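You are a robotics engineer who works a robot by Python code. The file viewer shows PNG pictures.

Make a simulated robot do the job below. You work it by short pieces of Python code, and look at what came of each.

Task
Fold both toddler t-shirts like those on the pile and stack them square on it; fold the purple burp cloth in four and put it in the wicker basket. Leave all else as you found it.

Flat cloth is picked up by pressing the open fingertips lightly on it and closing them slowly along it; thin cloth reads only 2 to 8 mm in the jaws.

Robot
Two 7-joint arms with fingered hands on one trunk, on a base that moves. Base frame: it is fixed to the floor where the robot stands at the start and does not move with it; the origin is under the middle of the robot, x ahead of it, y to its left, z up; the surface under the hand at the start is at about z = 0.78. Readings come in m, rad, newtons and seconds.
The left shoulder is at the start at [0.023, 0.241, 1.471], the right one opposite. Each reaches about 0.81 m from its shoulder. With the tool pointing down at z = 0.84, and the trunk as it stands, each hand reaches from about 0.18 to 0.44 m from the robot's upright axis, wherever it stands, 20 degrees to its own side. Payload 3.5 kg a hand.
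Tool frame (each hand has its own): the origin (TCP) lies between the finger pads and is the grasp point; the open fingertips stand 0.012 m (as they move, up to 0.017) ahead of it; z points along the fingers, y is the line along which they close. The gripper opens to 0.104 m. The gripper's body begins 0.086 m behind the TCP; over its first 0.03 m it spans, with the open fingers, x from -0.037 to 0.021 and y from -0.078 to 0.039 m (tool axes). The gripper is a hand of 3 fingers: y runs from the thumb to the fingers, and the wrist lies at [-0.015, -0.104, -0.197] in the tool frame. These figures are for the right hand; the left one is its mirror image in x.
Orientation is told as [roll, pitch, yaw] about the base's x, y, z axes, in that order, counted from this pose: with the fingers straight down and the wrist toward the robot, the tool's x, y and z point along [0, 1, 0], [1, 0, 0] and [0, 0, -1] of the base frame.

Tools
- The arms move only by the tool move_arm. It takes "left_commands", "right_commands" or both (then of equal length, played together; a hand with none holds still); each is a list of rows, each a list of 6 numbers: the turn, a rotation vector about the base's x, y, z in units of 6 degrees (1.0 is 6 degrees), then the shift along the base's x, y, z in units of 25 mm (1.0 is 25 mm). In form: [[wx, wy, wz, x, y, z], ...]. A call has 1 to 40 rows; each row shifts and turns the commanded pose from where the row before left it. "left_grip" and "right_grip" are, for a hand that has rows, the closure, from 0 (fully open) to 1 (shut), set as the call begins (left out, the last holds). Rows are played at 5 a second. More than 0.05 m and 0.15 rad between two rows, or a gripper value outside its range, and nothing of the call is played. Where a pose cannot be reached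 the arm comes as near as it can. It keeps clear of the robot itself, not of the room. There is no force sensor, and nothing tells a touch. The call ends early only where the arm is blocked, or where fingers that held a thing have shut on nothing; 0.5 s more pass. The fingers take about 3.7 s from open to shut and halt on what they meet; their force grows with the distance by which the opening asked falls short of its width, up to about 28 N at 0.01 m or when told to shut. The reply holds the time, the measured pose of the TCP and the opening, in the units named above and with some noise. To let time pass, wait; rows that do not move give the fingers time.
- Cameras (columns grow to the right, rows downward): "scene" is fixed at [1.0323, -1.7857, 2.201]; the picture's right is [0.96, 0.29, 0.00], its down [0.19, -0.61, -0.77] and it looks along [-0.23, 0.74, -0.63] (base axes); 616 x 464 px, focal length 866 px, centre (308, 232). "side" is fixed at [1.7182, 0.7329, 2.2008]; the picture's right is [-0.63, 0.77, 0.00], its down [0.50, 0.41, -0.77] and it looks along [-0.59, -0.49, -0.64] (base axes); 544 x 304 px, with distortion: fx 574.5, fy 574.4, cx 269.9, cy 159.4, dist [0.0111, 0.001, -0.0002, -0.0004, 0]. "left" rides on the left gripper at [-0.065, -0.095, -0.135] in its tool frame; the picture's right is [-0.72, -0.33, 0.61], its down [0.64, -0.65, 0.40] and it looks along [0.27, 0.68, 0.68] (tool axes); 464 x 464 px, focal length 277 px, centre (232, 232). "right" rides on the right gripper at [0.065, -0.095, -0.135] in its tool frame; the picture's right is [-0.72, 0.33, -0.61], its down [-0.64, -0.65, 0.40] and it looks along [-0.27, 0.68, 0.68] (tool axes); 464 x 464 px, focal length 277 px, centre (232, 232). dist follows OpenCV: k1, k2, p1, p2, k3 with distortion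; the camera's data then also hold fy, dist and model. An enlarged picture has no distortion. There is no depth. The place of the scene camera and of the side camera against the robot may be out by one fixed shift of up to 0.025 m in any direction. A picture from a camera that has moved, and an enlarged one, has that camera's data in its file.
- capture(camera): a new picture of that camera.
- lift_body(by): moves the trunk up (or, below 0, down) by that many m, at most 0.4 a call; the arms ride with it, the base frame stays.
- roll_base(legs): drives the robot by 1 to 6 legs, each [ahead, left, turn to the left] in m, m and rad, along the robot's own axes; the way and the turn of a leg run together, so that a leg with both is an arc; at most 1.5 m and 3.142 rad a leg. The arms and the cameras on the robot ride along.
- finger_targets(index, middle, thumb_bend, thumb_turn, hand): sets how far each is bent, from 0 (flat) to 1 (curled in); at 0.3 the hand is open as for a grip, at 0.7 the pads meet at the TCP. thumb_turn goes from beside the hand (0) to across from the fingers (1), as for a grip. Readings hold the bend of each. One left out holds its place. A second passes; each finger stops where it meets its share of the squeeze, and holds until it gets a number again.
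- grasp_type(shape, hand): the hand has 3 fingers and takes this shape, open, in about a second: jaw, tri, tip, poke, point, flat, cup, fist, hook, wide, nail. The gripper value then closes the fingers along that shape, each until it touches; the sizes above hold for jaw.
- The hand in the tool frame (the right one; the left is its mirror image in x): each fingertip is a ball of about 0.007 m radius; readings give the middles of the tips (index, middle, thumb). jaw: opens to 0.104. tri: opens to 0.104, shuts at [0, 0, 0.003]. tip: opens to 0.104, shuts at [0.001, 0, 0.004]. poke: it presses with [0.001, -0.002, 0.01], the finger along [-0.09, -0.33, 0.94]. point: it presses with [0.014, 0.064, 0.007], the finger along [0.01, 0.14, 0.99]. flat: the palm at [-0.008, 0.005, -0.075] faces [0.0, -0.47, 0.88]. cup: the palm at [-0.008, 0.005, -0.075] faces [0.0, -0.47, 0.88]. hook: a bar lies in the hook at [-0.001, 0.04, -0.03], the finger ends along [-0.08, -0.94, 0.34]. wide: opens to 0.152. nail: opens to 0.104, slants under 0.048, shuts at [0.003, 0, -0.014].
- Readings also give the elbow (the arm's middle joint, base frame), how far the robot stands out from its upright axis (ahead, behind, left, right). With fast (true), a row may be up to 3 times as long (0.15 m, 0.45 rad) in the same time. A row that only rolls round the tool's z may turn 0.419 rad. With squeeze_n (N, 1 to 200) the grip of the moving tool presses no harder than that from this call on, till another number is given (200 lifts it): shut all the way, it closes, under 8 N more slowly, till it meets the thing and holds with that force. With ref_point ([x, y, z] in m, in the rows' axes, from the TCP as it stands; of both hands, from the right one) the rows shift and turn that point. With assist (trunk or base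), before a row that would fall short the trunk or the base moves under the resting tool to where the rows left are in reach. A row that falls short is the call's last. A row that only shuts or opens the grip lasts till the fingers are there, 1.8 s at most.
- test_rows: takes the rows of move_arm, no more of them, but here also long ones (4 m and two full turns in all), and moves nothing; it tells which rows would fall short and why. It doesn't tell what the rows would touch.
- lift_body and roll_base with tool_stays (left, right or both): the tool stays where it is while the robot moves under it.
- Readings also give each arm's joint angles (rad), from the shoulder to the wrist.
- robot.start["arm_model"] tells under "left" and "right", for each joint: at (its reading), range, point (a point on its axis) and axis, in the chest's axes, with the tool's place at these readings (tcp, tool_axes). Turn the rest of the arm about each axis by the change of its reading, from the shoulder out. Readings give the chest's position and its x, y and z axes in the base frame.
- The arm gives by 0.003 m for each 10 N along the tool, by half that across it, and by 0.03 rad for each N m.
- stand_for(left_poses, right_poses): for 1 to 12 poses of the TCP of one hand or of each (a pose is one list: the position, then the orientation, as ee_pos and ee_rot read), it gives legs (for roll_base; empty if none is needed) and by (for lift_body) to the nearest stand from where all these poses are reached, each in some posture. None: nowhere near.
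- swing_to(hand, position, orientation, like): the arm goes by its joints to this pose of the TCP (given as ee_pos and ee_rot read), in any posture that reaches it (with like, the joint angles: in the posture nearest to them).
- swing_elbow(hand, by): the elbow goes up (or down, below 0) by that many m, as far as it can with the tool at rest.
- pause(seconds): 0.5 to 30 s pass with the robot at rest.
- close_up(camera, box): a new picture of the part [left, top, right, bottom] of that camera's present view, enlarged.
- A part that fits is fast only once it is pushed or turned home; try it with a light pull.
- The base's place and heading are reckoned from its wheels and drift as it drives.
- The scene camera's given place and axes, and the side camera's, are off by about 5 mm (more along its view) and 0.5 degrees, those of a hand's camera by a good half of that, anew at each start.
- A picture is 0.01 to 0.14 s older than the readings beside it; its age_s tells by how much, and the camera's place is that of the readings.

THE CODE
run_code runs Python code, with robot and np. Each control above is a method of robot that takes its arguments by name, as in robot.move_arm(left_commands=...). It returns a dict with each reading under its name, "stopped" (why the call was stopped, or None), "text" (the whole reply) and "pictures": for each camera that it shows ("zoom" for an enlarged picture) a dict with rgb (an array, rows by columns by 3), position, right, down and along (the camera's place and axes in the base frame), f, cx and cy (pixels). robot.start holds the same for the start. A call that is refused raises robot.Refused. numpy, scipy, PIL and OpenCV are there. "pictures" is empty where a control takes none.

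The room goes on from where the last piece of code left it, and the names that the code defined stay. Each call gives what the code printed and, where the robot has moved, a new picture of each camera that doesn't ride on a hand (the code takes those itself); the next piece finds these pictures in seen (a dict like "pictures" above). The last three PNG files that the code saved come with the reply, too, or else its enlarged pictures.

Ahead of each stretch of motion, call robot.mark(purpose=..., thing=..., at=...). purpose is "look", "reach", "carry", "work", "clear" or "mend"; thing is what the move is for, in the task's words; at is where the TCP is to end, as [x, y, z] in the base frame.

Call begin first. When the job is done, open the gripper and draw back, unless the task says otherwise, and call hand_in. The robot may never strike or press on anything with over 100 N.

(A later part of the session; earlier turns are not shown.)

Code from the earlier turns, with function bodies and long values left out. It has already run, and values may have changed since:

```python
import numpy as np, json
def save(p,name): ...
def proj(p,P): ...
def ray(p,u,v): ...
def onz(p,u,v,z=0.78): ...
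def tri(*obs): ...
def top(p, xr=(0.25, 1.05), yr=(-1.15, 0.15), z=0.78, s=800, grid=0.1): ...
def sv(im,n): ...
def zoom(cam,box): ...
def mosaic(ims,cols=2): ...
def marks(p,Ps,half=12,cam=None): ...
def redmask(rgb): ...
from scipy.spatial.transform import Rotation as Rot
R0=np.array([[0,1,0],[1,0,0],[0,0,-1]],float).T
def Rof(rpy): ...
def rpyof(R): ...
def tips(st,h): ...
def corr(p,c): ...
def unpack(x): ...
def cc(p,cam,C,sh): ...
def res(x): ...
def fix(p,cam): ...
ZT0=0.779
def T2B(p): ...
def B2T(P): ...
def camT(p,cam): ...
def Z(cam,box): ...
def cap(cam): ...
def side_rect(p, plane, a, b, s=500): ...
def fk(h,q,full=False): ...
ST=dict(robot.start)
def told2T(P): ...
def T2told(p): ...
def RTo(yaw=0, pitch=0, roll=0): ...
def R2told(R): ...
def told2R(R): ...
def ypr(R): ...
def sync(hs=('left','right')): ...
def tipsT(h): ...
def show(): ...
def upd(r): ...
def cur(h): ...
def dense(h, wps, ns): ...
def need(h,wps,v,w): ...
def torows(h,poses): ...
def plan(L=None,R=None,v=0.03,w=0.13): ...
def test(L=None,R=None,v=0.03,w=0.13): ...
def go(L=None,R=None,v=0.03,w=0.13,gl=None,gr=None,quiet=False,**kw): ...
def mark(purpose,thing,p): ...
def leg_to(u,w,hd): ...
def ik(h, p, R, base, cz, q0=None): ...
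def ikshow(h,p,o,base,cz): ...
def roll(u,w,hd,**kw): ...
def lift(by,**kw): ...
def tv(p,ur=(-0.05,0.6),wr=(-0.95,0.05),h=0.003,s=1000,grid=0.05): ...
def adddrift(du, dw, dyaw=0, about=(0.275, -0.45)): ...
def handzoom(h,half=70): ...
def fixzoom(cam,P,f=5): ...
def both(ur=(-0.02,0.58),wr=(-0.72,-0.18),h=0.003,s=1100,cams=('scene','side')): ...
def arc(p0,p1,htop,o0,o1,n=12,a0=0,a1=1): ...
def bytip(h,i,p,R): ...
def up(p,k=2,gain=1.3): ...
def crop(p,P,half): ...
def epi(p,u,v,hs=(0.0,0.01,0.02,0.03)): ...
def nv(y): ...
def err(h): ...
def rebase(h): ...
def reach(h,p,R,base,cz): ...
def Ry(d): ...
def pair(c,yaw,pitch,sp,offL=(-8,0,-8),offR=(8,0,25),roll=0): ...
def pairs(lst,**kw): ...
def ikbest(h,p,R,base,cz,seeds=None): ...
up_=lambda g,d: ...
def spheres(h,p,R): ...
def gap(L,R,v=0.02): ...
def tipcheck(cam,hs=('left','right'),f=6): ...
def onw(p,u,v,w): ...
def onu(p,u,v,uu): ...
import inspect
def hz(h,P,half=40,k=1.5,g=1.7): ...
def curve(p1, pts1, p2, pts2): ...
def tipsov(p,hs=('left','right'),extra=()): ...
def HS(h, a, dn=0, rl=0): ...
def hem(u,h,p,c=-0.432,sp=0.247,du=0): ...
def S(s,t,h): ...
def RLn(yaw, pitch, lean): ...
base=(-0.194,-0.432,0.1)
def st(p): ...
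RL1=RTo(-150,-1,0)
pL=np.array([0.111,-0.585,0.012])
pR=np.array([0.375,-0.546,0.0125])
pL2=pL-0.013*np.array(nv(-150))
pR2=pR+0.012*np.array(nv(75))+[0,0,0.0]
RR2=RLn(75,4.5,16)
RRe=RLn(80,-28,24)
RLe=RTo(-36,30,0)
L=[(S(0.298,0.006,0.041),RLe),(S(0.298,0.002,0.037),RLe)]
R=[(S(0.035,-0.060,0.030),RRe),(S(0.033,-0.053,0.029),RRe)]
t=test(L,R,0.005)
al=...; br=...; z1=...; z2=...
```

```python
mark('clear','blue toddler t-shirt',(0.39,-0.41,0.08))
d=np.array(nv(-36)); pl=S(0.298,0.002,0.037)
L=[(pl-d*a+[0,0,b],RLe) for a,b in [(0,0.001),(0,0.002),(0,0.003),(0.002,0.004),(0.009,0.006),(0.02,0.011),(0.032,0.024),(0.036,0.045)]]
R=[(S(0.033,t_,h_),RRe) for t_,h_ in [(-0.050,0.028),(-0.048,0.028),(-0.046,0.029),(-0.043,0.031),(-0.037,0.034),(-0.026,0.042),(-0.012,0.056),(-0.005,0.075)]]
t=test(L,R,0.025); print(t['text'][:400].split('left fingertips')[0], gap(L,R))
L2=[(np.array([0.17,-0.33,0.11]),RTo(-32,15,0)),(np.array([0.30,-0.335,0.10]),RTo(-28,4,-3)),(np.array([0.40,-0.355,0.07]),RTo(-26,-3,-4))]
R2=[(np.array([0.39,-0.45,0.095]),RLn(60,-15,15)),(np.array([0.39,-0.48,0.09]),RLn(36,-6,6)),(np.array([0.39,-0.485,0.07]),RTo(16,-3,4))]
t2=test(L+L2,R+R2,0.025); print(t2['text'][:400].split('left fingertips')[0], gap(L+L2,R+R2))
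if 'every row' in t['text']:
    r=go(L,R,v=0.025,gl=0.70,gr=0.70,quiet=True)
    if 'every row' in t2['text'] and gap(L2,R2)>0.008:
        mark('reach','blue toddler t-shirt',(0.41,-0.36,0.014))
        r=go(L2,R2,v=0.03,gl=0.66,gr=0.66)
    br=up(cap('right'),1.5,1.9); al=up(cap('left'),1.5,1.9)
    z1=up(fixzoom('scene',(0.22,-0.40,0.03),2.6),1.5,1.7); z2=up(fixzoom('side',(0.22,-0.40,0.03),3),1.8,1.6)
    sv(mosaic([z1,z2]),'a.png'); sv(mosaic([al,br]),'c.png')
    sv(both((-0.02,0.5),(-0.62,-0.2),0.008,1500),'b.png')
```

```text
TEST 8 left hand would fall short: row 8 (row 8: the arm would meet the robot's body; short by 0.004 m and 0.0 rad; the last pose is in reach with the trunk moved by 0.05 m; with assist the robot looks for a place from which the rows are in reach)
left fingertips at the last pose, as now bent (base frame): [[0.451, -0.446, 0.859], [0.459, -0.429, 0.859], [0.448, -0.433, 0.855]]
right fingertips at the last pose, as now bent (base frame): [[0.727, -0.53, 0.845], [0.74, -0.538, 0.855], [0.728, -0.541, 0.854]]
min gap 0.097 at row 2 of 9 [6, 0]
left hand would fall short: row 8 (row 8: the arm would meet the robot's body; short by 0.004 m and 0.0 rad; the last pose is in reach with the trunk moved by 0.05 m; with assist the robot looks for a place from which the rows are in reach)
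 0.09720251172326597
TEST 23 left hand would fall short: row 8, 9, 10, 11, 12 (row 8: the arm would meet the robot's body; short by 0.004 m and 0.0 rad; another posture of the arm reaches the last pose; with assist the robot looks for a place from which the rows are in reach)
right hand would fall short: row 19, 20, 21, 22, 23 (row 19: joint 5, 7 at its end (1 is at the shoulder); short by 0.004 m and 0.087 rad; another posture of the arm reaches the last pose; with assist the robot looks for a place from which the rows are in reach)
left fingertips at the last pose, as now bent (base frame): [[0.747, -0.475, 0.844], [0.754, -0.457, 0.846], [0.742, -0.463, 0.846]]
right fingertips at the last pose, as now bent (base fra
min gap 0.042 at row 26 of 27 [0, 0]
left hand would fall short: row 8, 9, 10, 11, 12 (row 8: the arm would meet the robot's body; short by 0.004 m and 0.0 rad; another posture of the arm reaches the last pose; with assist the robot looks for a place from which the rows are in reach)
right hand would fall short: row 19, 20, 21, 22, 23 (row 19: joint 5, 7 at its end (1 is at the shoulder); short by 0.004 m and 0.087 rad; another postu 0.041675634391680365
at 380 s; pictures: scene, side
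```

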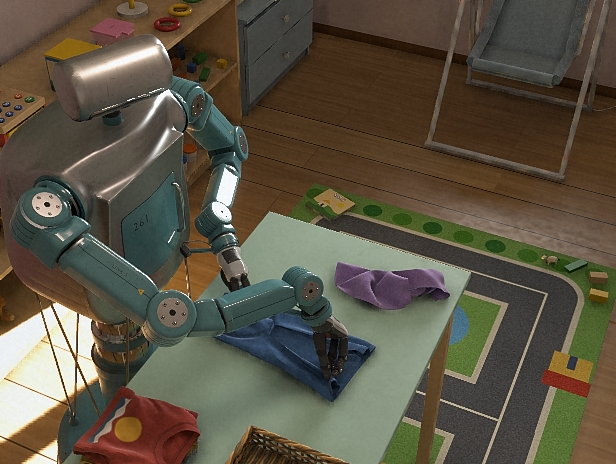

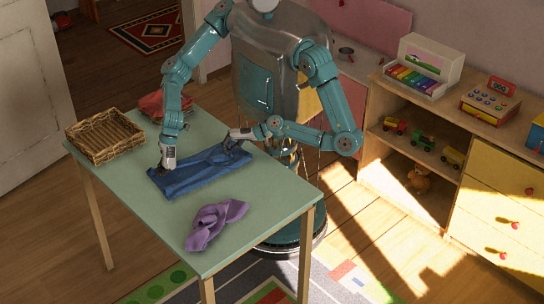

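```python
L=[(pl-d*a+[0,0,b],RTo(yw,pt,0)) for a,b,yw,pt in [(0,0.001,-36,30),(0,0.002,-36,30),(0,0.003,-36,30),(0.002,0.004,-37,29),(0.009,0.006,-39,27),(0.019,0.012,-42,23),(0.026,0.026,-45,17),(0.022,0.048,-46,11)]]
t=test(L,R,0.025); print(t['text'][:400].split('left fingertips')[0], gap(L,R))
L2=[(np.array([0.17,-0.32,0.11]),RTo(-40,8,0)),(np.array([0.26,-0.31,0.11]),RTo(-32,4,-2)),(np.array([0.34,-0.33,0.10]),RTo(-28,0,-3)),(np.array([0.40,-0.355,0.07]),RTo(-26,-3,-4))]
for via in [[(55,0,20),(30,32,8),(18,25,4)],[(50,10,15),(25,42,0),(16,25,4)],[(65,5,30),(45,35,25),(22,25,8)]]:
    R2=[(np.array([0.40,-0.45,0.10]),RLn(*via[0])),(np.array([0.42,-0.48,0.11]),RLn(*via[1])),(np.array([0.41,-0.49,0.10]),RLn(*via[2])),(np.array([0.39,-0.485,0.07]),RTo(16,-3,4))]
    t2=test(L+L2,R+R2,0.025); print(via,t2['text'][:400].split('left fingertips')[0])
```

```text
TEST 8 left hand would fall short: row 8 (row 8: joint 4 at its end (1 is at the shoulder); short by 0.013 m and 0.052 rad; the last pose is in reach with the trunk moved by 0.05 m; with assist the robot looks for a place from which the rows are in reach)
left fingertips at the last pose, as now bent (base frame): [[0.459, -0.455, 0.86], [0.47, -0.44, 0.862], [0.457, -0.441, 0.859]]
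right fingertips at the last pose, as now bent (base frame): [[0.727, -0.53, 0.845], [0.74, -0.538, 0.855], [0.728, -0.541, 0.854]]
min gap 0.097 at row 2 of 9 [6, 0]
left hand would fall short: row 8 (row 8: joint 4 at its end (1 is at the shoulder); short by 0.013 m and 0.052 rad; the last pose is in reach with the trunk moved by 0.05 m; with assist the robot looks for a place from which the rows are in reach)
 0.09720251172326597
TEST 26 left hand would fall short: row 8 (row 8: joint 4 at its end (1 is at the shoulder); short by 0.013 m and 0.052 rad; another posture of the arm reaches the last pose; with assist the robot looks for a place from which the rows are in reach)
right hand would fall short: row 19, 20, 21, 22 (row 19: joint 5, 7 at its end (1 is at the shoulder); short by 0.004 m and 0.07 rad; another posture of the arm reaches the last pose; with assist the robot looks for a place from which the rows are in reach)
left fingertips at the last pose, as now bent (base frame): [[0.748, -0.476, 0.844], [0.754, -0.458, 0.846], [0.742, -0.463, 0.846]]
right fingertips at the last pose, as now bent (base frame): [[0.722
[(55, 0, 20), (30, 32, 8), (18, 25, 4)] left hand would fall short: row 8 (row 8: joint 4 at its end (1 is at the shoulder); short by 0.013 m and 0.052 rad; another posture of the arm reaches the last pose; with assist the robot looks for a place from which the rows are in reach)
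right hand would fall short: row 19, 20, 21, 22 (row 19: joint 5, 7 at its end (1 is at the shoulder); short by 0.004 m and 0.07 rad; another posture of the ar
TEST 28 left hand would fall short: row 8 (row 8: joint 4 at its end (1 is at the shoulder); short by 0.013 m and 0.052 rad; another posture of the arm reaches the last pose; with assist the robot looks for a place from which the rows are in reach)
right hand would fall short: row 22, 23, 24, 25, 26, 27, 28 (row 22: the arm would meet the robot's body; short by 0.004 m and 0.087 rad; another posture of the arm reaches the last pose; with assist the robot looks for a place from which the rows are in reach)
left fingertips at the last pose, as now bent (base frame): [[0.748, -0.475, 0.844], [0.755, -0.458, 0.846], [0.743, -0.463, 0.846]]
right fingertips at the last pose, as now bent (base frame): [[0
[(50, 10, 15), (25, 42, 0), (16, 25, 4)] left hand would fall short: row 8 (row 8: joint 4 at its end (1 is at the shoulder); short by 0.013 m and 0.052 rad; another posture of the arm reaches the last pose; with assist the robot looks for a place from which the rows are in reach)
right hand would fall short: row 22, 23, 24, 25, 26, 27, 28 (row 22: the arm would meet the robot's body; short by 0.004 m and 0.087 rad; another posture of th
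TEST 27 left hand would fall short: row 8 (row 8: joint 4 at its end (1 is at the shoulder); short by 0.013 m and 0.052 rad; another posture of the arm reaches the last pose; with assist the robot looks for a place from which the rows are in reach)
right hand would fall short: row 20, 21, 22, 23, 24, 25 (row 20: the arm would meet the robot's body; short by 0.002 m and 0.07 rad; another posture of the arm reaches the last pose; with assist the robot looks for a place from which the rows are in reach)
left fingertips at the last pose, as now bent (base frame): [[0.748, -0.476, 0.844], [0.754, -0.458, 0.846], [0.742, -0.463, 0.846]]
right fingertips at the last pose, as now bent (base frame): [[0.722,
[(65, 5, 30), (45, 35, 25), (22, 25, 8)] left hand would fall short: row 8 (row 8: joint 4 at its end (1 is at the shoulder); short by 0.013 m and 0.052 rad; another posture of the arm reaches the last pose; with assist the robot looks for a place from which the rows are in reach)
right hand would fall short: row 20, 21, 22, 23, 24, 25 (row 20: the arm would meet the robot's body; short by 0.002 m and 0.07 rad; another posture of the arm
at 380 s; pictures: scene, side
```

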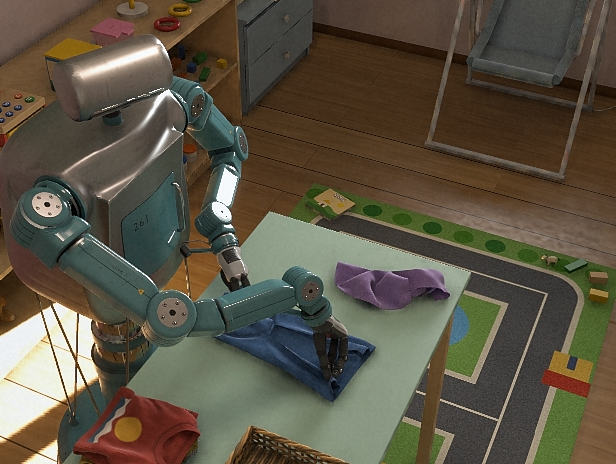

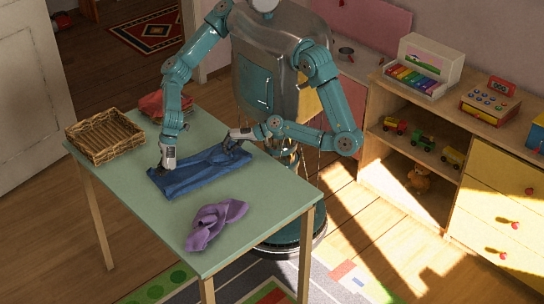

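```python
L=[(pl-d*a+[0,0,b],RTo(yw,pt,0)) for a,b,yw,pt in [(0,0.001,-36,30),(0,0.002,-36,30),(0,0.003,-36,30),(0.002,0.004,-37,29),(0.008,0.006,-38,28),(0.016,0.012,-40,25),(0.016,0.025,-42,21),(0.0,0.042,-42,16)]]
L+=[(np.array([0.19,-0.35,0.10]),RTo(-38,10,0)),(np.array([0.28,-0.29,0.11]),RTo(-32,4,-2))]
R=R[:8]+[(np.array([0.39,-0.44,0.11]),RLn(72,-22,20)),(np.array([0.39,-0.47,0.13]),RLn(58,-12,16))]
t=test(L,R,0.025); print(t['text'][:400].split('left fingertips')[0], gap(L,R))
if 'every row' in t['text']:
    r=go(L,R,v=0.025,gl=0.70,gr=0.70)
    z1=up(fixzoom('scene',(0.22,-0.40,0.03),2.6),1.5,1.7); z2=up(fixzoom('side',(0.22,-0.40,0.03),3),1.8,1.6)
    sv(mosaic([z1,z2]),'a.png')
    sv(both((-0.02,0.5),(-0.62,-0.2),0.008,1500),'b.png')
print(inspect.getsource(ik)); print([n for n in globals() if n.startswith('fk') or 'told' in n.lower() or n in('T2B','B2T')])
```

```text
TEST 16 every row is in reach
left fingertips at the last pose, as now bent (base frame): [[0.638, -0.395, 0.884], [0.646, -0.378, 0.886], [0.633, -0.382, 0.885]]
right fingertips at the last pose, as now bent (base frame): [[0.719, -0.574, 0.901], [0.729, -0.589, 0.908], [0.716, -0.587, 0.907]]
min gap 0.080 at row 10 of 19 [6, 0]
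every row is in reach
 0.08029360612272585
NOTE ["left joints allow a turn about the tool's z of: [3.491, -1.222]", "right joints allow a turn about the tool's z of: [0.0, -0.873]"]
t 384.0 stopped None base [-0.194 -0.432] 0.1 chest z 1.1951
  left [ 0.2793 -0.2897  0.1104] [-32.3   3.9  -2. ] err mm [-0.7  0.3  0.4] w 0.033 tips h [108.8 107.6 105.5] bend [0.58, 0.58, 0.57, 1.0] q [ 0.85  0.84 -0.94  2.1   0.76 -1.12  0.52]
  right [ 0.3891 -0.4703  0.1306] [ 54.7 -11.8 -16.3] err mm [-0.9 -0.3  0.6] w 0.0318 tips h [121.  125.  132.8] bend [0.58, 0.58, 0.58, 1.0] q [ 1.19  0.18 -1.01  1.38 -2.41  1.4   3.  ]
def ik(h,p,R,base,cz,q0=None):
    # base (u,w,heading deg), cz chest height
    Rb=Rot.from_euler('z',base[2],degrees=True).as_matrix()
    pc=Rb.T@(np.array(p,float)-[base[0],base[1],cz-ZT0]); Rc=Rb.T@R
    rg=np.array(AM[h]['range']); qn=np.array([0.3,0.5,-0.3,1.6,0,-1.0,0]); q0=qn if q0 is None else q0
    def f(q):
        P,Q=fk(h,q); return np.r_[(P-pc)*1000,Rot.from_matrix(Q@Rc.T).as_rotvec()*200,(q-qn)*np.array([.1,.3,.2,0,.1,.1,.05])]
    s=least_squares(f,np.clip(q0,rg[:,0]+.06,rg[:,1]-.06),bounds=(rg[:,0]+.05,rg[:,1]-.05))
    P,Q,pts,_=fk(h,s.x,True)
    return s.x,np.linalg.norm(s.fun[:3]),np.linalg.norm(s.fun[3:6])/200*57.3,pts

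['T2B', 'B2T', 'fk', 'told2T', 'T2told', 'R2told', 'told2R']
at 384 s; pictures: scene, side, a.png, b.png
```

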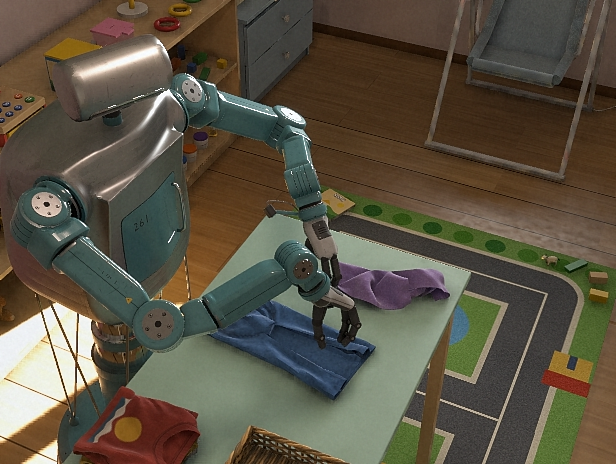

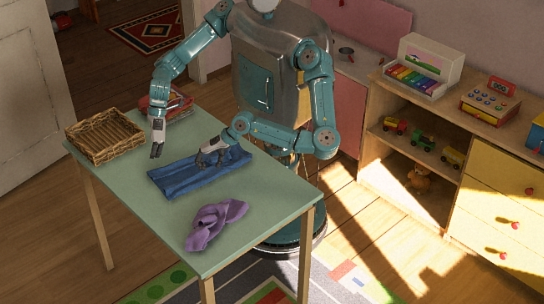

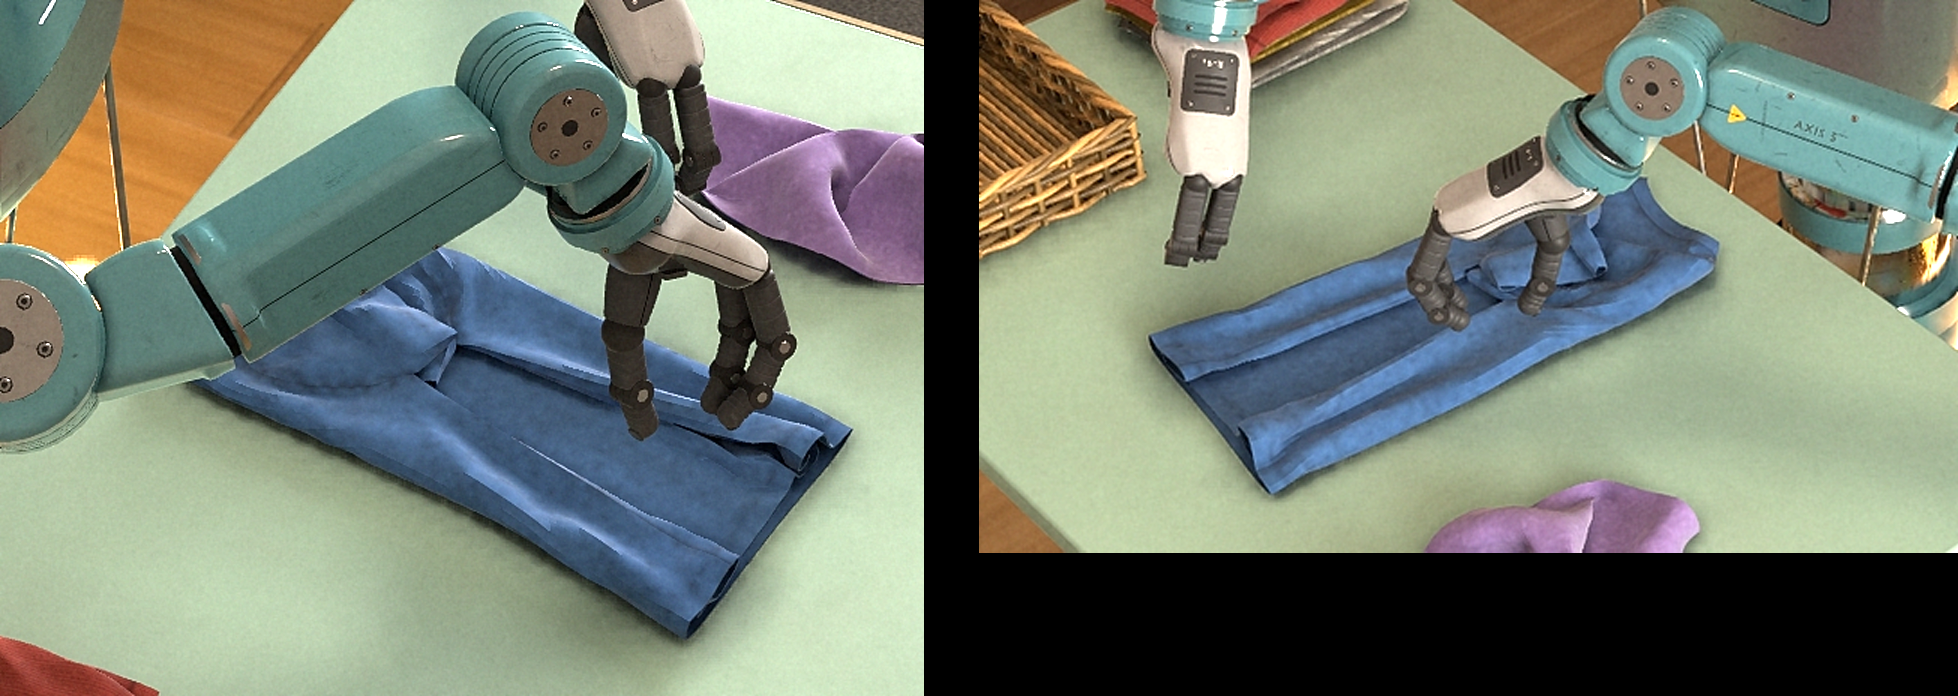

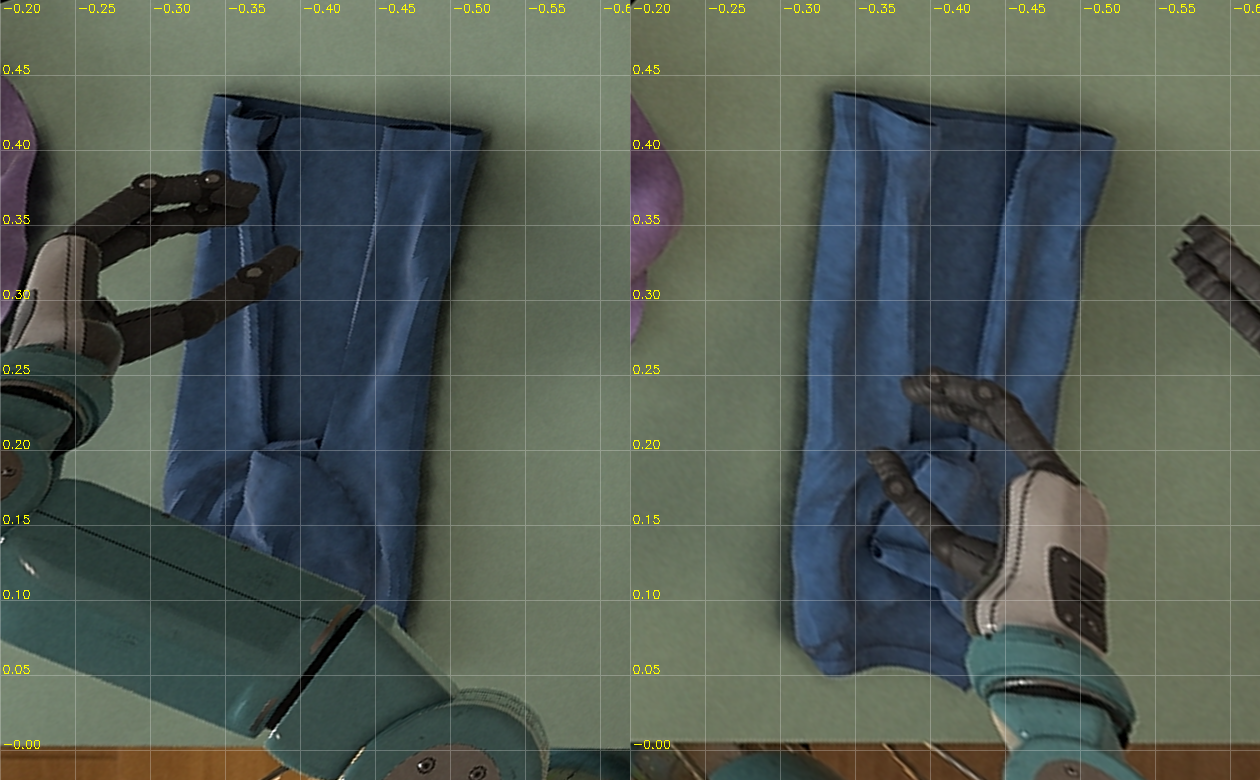

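```python
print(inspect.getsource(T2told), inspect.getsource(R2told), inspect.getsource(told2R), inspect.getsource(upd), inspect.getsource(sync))
print([k for k in ST if 'joint' in k or 'rot' in k]); print(ST['right_ee_rot'])
pt=np.array([0.395,-0.495,0.095]); Rt=RTo(16,-3,4)
q1,e,er,_=ik('right',pt,Rt,base,1.195,np.array([1.0,0.2,-1.0,1.4,0,-1.2,0.9])); print(q1.round(2),e,er)
q0=np.array(ST[[k for k in ST if 'joint' in k and k.startswith('right')][0]]); print(q0)
for k in np.linspace(0,1,9):
    P,Q=fk('right',q0+(q1-q0)*k); P=P+[base[0],base[1],1.195-ZT0]; print(round(k,2),P.round(3),(P+Q@[0.065,-0.095,-0.135]).round(3))
```

```text
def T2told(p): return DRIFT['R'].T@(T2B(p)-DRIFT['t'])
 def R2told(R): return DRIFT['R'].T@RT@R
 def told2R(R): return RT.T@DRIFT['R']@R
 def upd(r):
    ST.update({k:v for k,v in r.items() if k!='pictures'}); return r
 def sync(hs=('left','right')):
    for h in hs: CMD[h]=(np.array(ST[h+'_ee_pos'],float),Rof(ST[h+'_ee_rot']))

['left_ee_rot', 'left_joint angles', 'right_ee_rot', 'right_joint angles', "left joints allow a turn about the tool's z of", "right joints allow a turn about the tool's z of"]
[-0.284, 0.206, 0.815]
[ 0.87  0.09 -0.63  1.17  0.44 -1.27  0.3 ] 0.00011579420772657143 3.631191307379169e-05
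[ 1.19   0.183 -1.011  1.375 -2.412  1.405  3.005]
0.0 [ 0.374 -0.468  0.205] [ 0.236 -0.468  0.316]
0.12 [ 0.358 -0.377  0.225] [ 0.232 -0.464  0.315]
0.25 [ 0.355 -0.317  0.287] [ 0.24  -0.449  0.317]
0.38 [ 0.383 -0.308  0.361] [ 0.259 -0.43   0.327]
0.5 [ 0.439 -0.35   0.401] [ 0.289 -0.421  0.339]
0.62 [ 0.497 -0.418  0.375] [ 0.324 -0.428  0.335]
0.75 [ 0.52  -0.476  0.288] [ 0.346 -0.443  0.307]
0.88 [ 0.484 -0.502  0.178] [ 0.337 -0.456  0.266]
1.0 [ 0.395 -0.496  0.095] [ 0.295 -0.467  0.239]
at 384 s; pictures: none, as the robot has not moved
```

```python
def rpy_of(Rtab):
    Rb=R2told(Rtab); e=Rot.from_matrix(Rb@R0.T).as_euler('xyz'); assert np.allclose(Rof(e),Rb,atol=1e-6); return e
mark('reach','blue toddler t-shirt',(0.40,-0.49,0.014))
try:
    r=upd(robot.swing_to(hand='right',position=list(map(float,T2told(pt))),orientation=list(map(float,rpy_of(Rt))),like=[1.0,0.15,-0.8,1.35,0.4,-1.15,0.4]))
    print(r['text'][:300]); sync(('right',)); show()
except robot.Refused as e: print('refused',e)
```

```text
time: 389.1
left_ee_pos: [0.6379, -0.3867, 0.8886]
left_ee_rot: [-0.035, -0.068, -0.703]
left_grip_width: 0.033
left_shape: jaw
left_bend: [0.58, 0.58, 0.57, 1.0]
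left_fingertips: [[-0.0062, 0.0231, 0.0034], [0.0105, 0.0226, 0.004], [0.0004, -0.0238, 0.0033]]
left_joint angles: [0.866, 0.852, -0.965
t 389.1 stopped None base [-0.194 -0.432] 0.1 chest z 1.1946
  left [ 0.2795 -0.2895  0.1096] [-32.3   3.9  -2. ] err mm [-0.5  0.5 -0.4] w 0.033 tips h [108.  106.8 104.7] bend [0.58, 0.58, 0.57, 1.0] q [ 0.87  0.85 -0.96  2.1   0.76 -1.1   0.53]
  right [ 0.3945 -0.4949  0.0949] [16.  -3.1  3.8] err mm [0. 0. 0.] w 0.0318 tips h [90.6 88.7 93.2] bend [0.58, 0.58, 0.58, 1.0] q [ 1.    0.26 -0.86  1.46  0.55 -1.33  0.56]
at 389 s; pictures: scene, side
```

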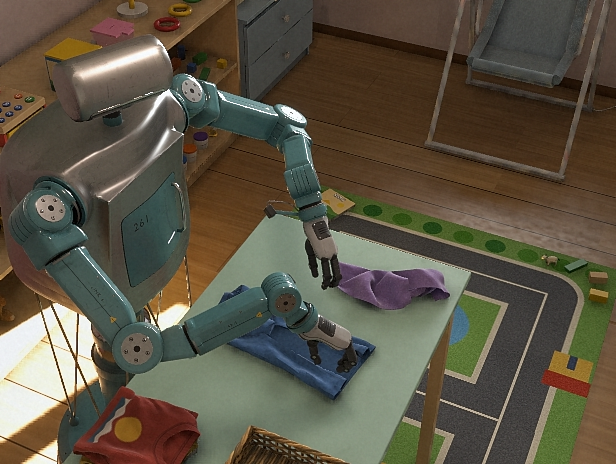

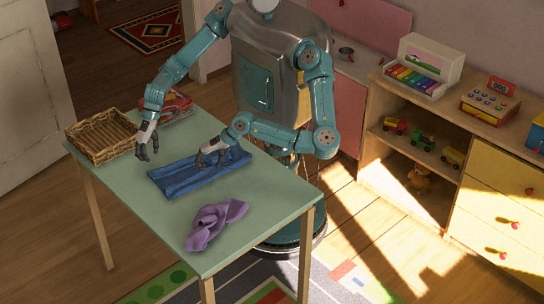

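```python
RL1=RTo(-20,-4,-3); RR1=RTo(5,-4,3)
pL=np.array([0.4245,-0.3575,0.0]); pR=np.array([0.406,-0.493,0.0])
L=[(np.array([0.37,-0.335,0.085]),RTo(-24,0,-3)),(pL+[0,0,0.05],RL1)]
R=[(np.array([0.40,-0.494,0.075]),RTo(10,-4,3)),(pR+[0,0,0.05],RR1)]
t=test(L+[(pL+[0,0,0.0135],RL1)],R+[(pR+[0,0,0.0135],RR1)],0.025); print(t['text'][:400].split('left fingertips')[0], gap(L,R))
if 'every row' in t['text'] and gap(L,R)>0.008:
    r=go(L,R,v=0.025,gl=0.65,gr=0.65)
    al=hz('left',pL,80); br=hz('right',pR,80)
    sv(mosaic([al,br]),'a.png')
    sv(mosaic([tv(al,(0.34,0.49),(-0.44,-0.29),0.003,4000,0.01),tv(br,(0.33,0.48),(-0.56,-0.41),0.003,4000,0.01)]),'b.png')
    print(tipsT('left').round(4),tipsT('right').round(4))
```

```text
TEST 10 every row is in reach
left fingertips at the last pose, as now bent (base frame): [[0.789, -0.49, 0.787], [0.797, -0.475, 0.786], [0.75, -0.462, 0.791]]
right fingertips at the last pose, as now bent (base frame): [[0.758, -0.601, 0.787], [0.757, -0.618, 0.786], [0.711, -0.605, 0.791]]
min gap 0.013 at row 9 of 10 [0, 0]
every row is in reach
 0.012660003575615357
min gap 0.013 at row 9 of 10 [0, 0]
NOTE ["left joints allow a turn about the tool's z of: [0.873, -1.396]", "right joints allow a turn about the tool's z of: [1.222, -1.222]"]
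t 391.3 stopped None base [-0.194 -0.432] 0.1 chest z 1.1946
  left [ 0.4244 -0.3573  0.0498] [-20.4  -4.1  -3.1] err mm [-0.1  0.2 -0.2] w 0.0365 tips h [44.2 44.  49.1] bend [0.57, 0.56, 0.56, 1.0] q [ 1.09  0.28 -1.03  1.19  0.72 -1.08  0.43]
  right [ 0.4064 -0.4931  0.05  ] [ 5.3 -4.1  3.3] err mm [ 0.4 -0.1 -0. ] w 0.0363 tips h [44.5 43.9 48.9] bend [0.56, 0.56, 0.57, 1.0] q [ 0.96  0.18 -0.88  1.31  0.39 -1.28  0.72]
[[ 0.4453 -0.3711  0.0442]
 [ 0.451  -0.3561  0.044 ]
 [ 0.4001 -0.3481  0.0491]] [[ 0.43   -0.4848  0.0445]
 [ 0.433  -0.5015  0.0439]
 [ 0.3801 -0.496   0.0489]]
at 391 s; pictures: scene, side, a.png, b.png
```

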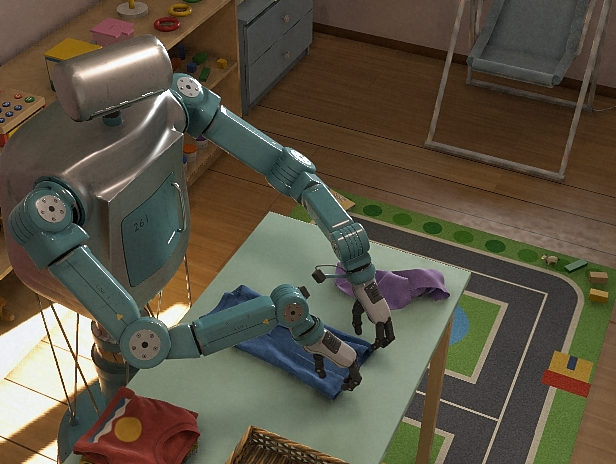

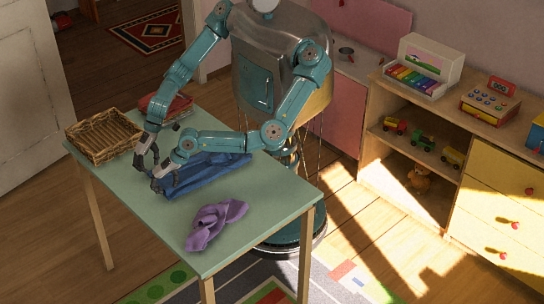

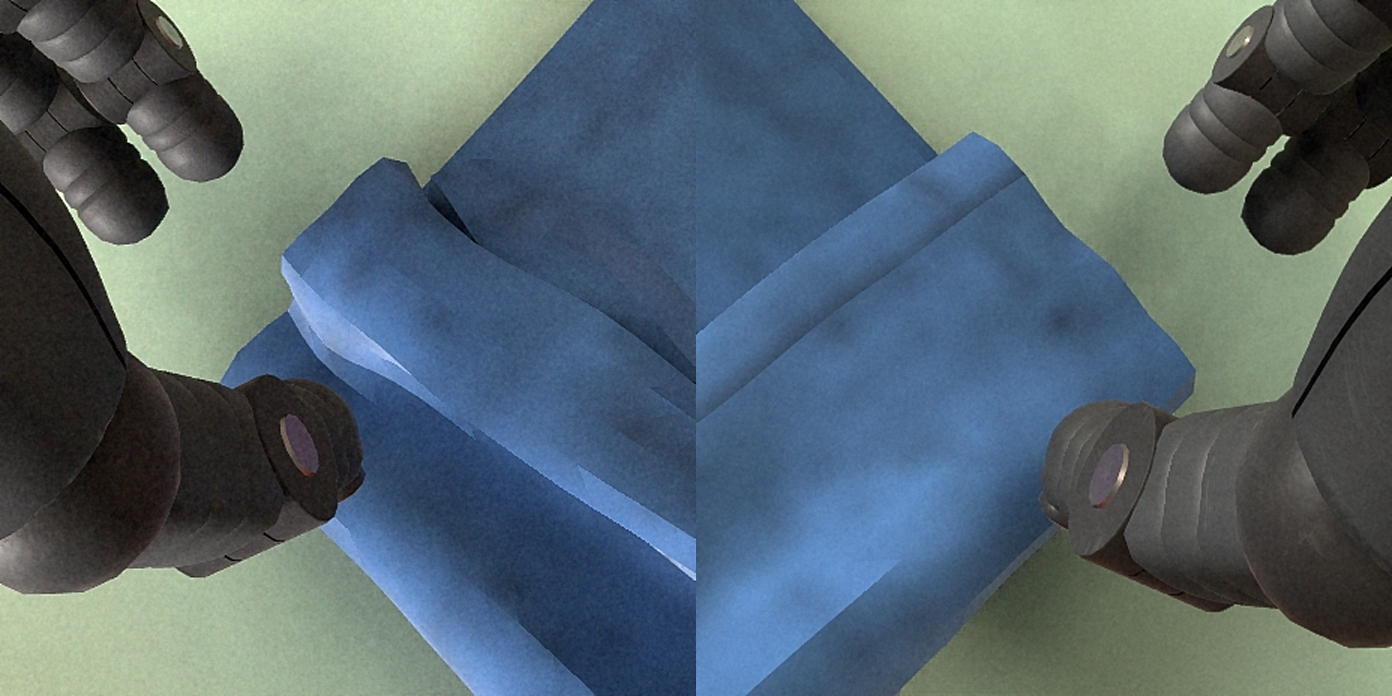

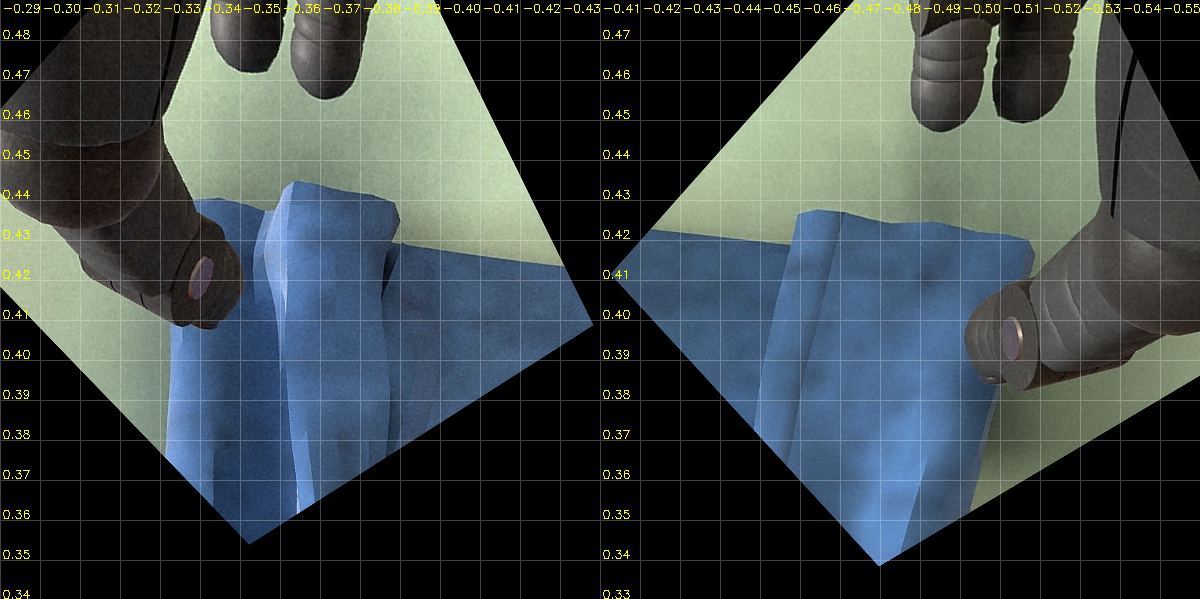

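```python
rebase('left'); rebase('right')
pL=np.array([0.4245,-0.359,0.0128]); pR=np.array([0.4055,-0.493,0.0128])
r=go([(pL+[0,0,0.012],RL1),(pL,RL1)],[(pR+[0,0,0.012],RR1),(pR,RR1)],v=[0.014,0.005])
pL2=pL-0.014*np.array(nv(-20)); pR2=pR-0.014*np.array(nv(5))
ks=(0.17,0.34,0.51,0.68,0.85,1,1,1,1,1)
if max(ST['left_ee_pos'][2],ST['right_ee_pos'][2])<0.779+0.018:
    r=go([(pL+(pL2-pL)*k,RL1) for k in ks],[(pR+(pR2-pR)*k,RR1) for k in ks],v=0.01,gl=1,gr=1)
    mark('work','blue toddler t-shirt',(0.085,-0.385,0.05))
    r=go([(pL2+[-0.006,0.001,0.035],RTo(-20,0,-3))],[(pR2+[-0.006,0.001,0.035],RTo(5,0,3))],v=0.01)
al=hz('left',told2T(ST['left_ee_pos']),95); br=hz('right',told2T(ST['right_ee_pos']),95)
sv(mosaic([al,br]),'a.png')
z1=up(fixzoom('scene',(0.38,-0.43,0.03),4.5),1.5,1.7); z2=up(fixzoom('side',(0.38,-0.43,0.03),5),1.8,1.6)
sv(mosaic([z1,z2]),'b.png')
```

```text
NOTE ["left joints allow a turn about the tool's z of: [0.698, -1.222]", "right joints allow a turn about the tool's z of: [1.047, -1.222]"]
t 392.8 stopped None base [-0.194 -0.432] 0.1 chest z 1.1947
  left [ 0.4252 -0.3595  0.0144] [-20.4  -3.8  -3. ] err mm [ 0.7 -0.5  1.6] w 0.0367 tips h [ 9.   9.4 13.6] bend [0.57, 0.57, 0.56, 1.0] q [ 1.05  0.24 -1.04  1.09  0.7  -0.99  0.4 ]
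  right [ 0.4059 -0.4927  0.0141] [ 4.9 -3.8  3.3] err mm [0.4 0.3 1.3] w 0.037 tips h [ 8.7  8.8 12.9] bend [0.56, 0.57, 0.56, 1.0] q [ 0.92  0.16 -0.9   1.23  0.35 -1.18  0.73]
NOTE ["left joints allow a turn about the tool's z of: [0.873, -1.396]", "right joints allow a turn about the tool's z of: [1.222, -1.396]"]
t 395.3 stopped None base [-0.194 -0.432] 0.1 chest z 1.1946
  left [ 0.4112 -0.3545  0.0147] [-20.3  -3.9  -3.1] err mm [-0.1 -0.3  1.9] w 0.0 tips h [ 9.4 11.2 12.3] bend [0.67, 0.71, 0.7, 1.0] q [ 1.02  0.29 -1.03  1.19  0.68 -1.02  0.44]
  right [ 0.391  -0.4941  0.0146] [ 4.8 -4.   3.4] err mm [-0.6  0.2  1.8] w 0.0 tips h [ 9.4 11.7 11.4] bend [0.69, 0.72, 0.7, 1.0] q [ 0.88  0.19 -0.9   1.32  0.34 -1.22  0.75]
NOTE ["left joints allow a turn about the tool's z of: [1.222, -1.571]", "right joints allow a turn about the tool's z of: [1.571, -1.571]"]
t 396.7 stopped None base [-0.194 -0.432] 0.1 chest z 1.1949
  left [ 0.4052 -0.3533  0.0482] [-20.3  -0.   -2.9] err mm [-0.1 -0.1  0.4] w 0.0 tips h [43.2 44.9 45.2] bend [0.67, 0.71, 0.7, 1.0] q [ 1.02  0.37 -1.04  1.38  0.64 -1.06  0.53]
  right [ 0.3846 -0.4933  0.0474] [4.8 0.1 3.5] err mm [-0.9 -0.1 -0.4] w 0.0 tips h [42.5 45.1 44.3] bend [0.69, 0.72, 0.7, 1.0] q [ 0.88  0.25 -0.91  1.49  0.3  -1.28  0.81]
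at 397 s; pictures: scene, side, a.png, b.png
```

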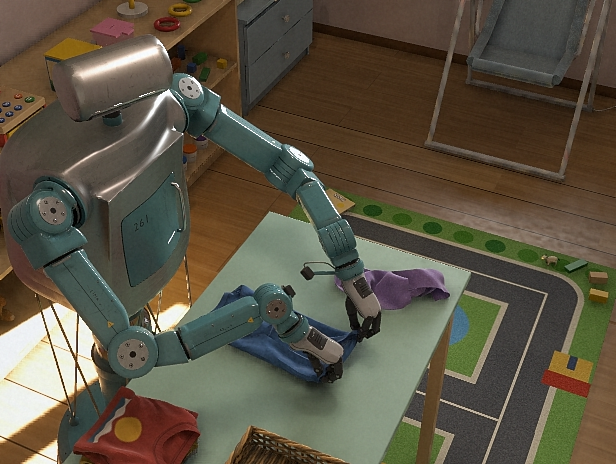

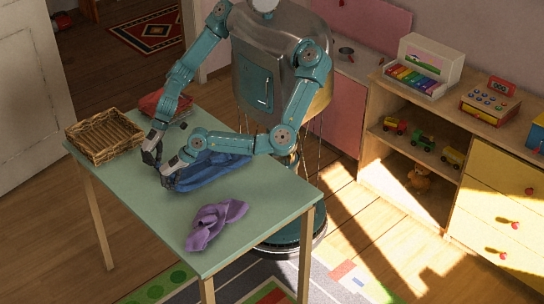

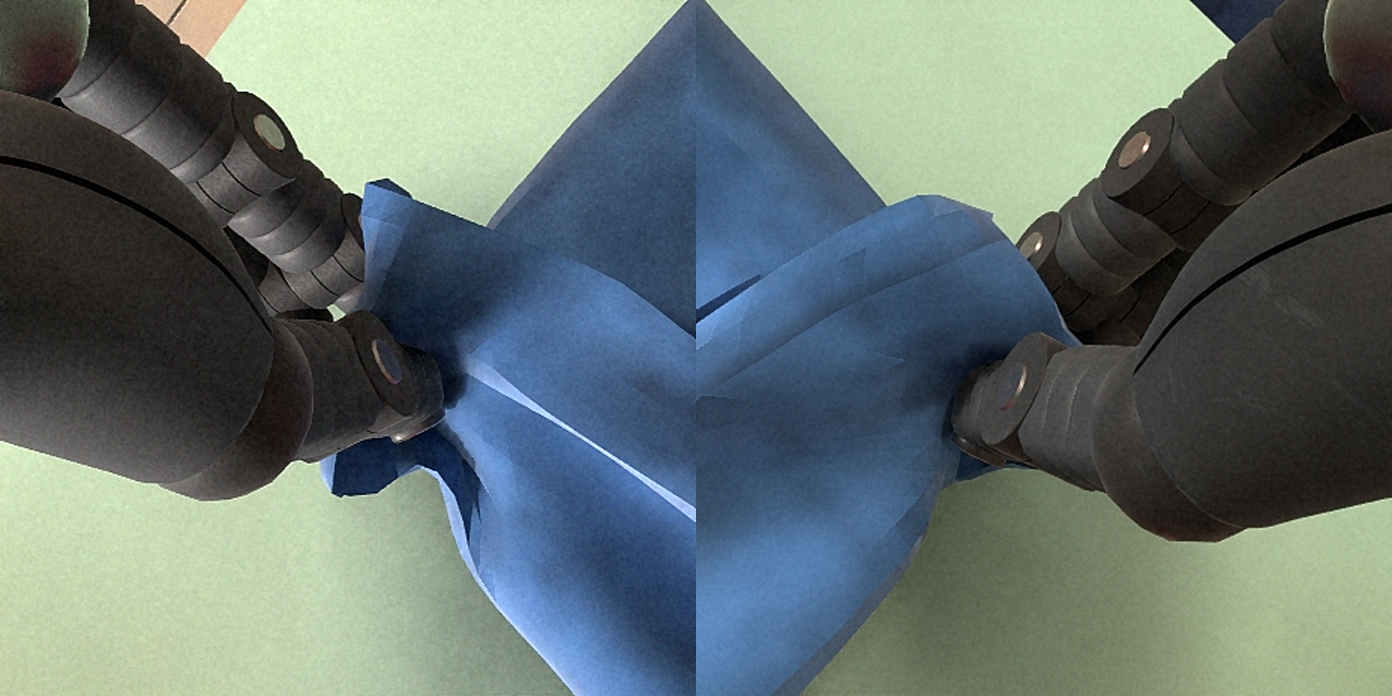

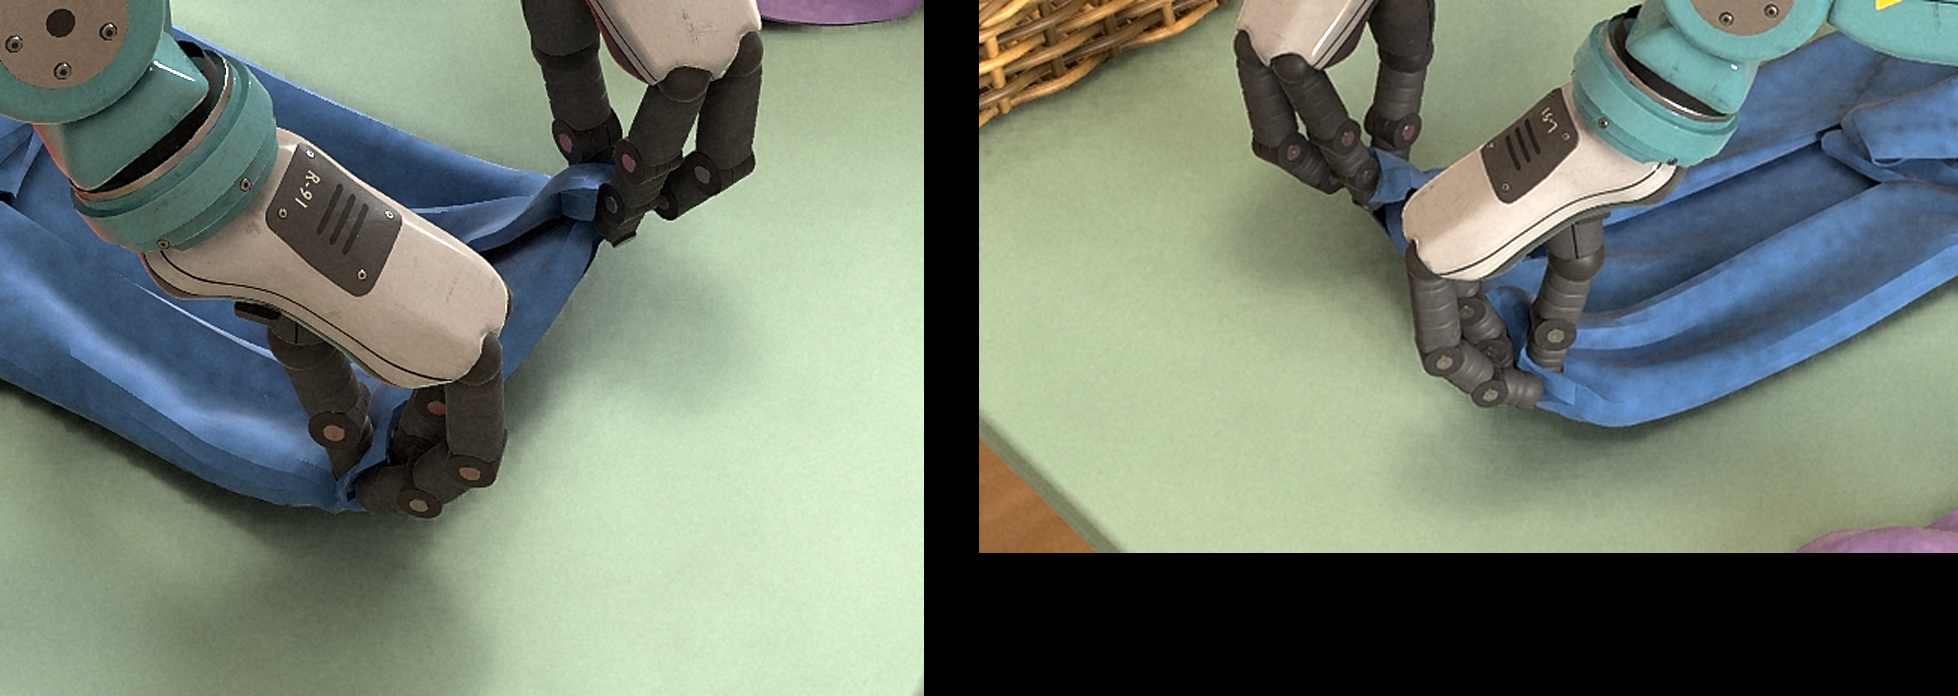

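```python
OF2=dict(offL=(-12.5,0,-6),offR=(12.5,0,6))
L,R=pairs([((0.365,-0.4195,0.078),-8,5,0.142),((0.315,-0.414,0.10),-8,12,0.142),((0.26,-0.408,0.102),-8,20,0.142)],**OF2)
t=test(L,R,0.016); print(t['text'][:400].split('left fingertips')[0], gap(L,R))
if 'every row' in t['text'] and gap(L,R)>0.008:
    r=go(L,R,v=0.016)
    roll(-0.194-0.118,-0.432+0.013,0); sync()
z1=up(fixzoom('scene',(0.16,-0.40,0.04),3.5),1.5,1.7); z2=up(fixzoom('side',(0.16,-0.40,0.04),4),1.8,1.6)
sv(mosaic([z1,z2]),'a.png')
br=up(cap('right'),1.5,1.9); al=up(cap('left'),1.5,1.9); sv(mosaic([al,br]),'c.png')
sv(both((-0.02,0.35),(-0.58,-0.22),0.008,1700),'b.png')
```

```text
TEST 11 every row is in reach
left fingertips at the last pose, as now bent (base frame): [[0.624, -0.443, 0.878], [0.629, -0.426, 0.879], [0.615, -0.43, 0.876]]
right fingertips at the last pose, as now bent (base frame): [[0.588, -0.564, 0.878], [0.583, -0.579, 0.879], [0.575, -0.568, 0.874]]
min gap 0.027 at row 0 of 9 [0, 0]
every row is in reach
 0.026608049989742366
min gap 0.027 at row 0 of 9 [0, 0]
NOTE ["left joints allow a turn about the tool's z of: [5.061, -1.571]", "right joints allow a turn about the tool's z of: [1.047, -5.411]"]
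t 399.3 stopped None base [-0.194 -0.432] 0.1 chest z 1.1945
  left [ 0.2697 -0.3379  0.1017] [-21.3  19.1  -1.6] err mm [-0.2 -0.2 -0.3] w 0.0 tips h [98.6 98.9 96.1] bend [0.66, 0.72, 0.7, 1.0] q [ 0.63  0.73 -0.99  2.24  0.11 -1.12  0.91]
  right [ 0.2496 -0.4786  0.1018] [ 5.4 19.3  1.6] err mm [-0.5 -0.3 -0.2] w 0.0 tips h [ 98.4 100.2  95.9] bend [0.69, 0.72, 0.7, 1.0] q [ 0.59  0.39 -1.09  2.21 -0.26 -1.54  1.06]
t 400.8 stopped None base [-0.311 -0.425] 0.2 chest z 1.1945
  left [ 0.1514 -0.3243  0.1024] [-21.4  19.5  -1.2] err mm [0. 0. 0.] w 0.0 tips h [99.3 99.6 96.7] bend [0.66, 0.72, 0.7, 1.0] q [ 0.63  0.73 -0.99  2.25  0.1  -1.12  0.91]
  right [ 0.1325 -0.4652  0.1026] [ 5.4 19.7  1.8] err mm [0. 0. 0.] w 0.0 tips h [ 99.2 101.   96.6] bend [0.69, 0.72, 0.7, 1.0] q [ 0.59  0.4  -1.1   2.22 -0.26 -1.53  1.06]
at 401 s; pictures: scene, side, a.png, c.png, b.png
```

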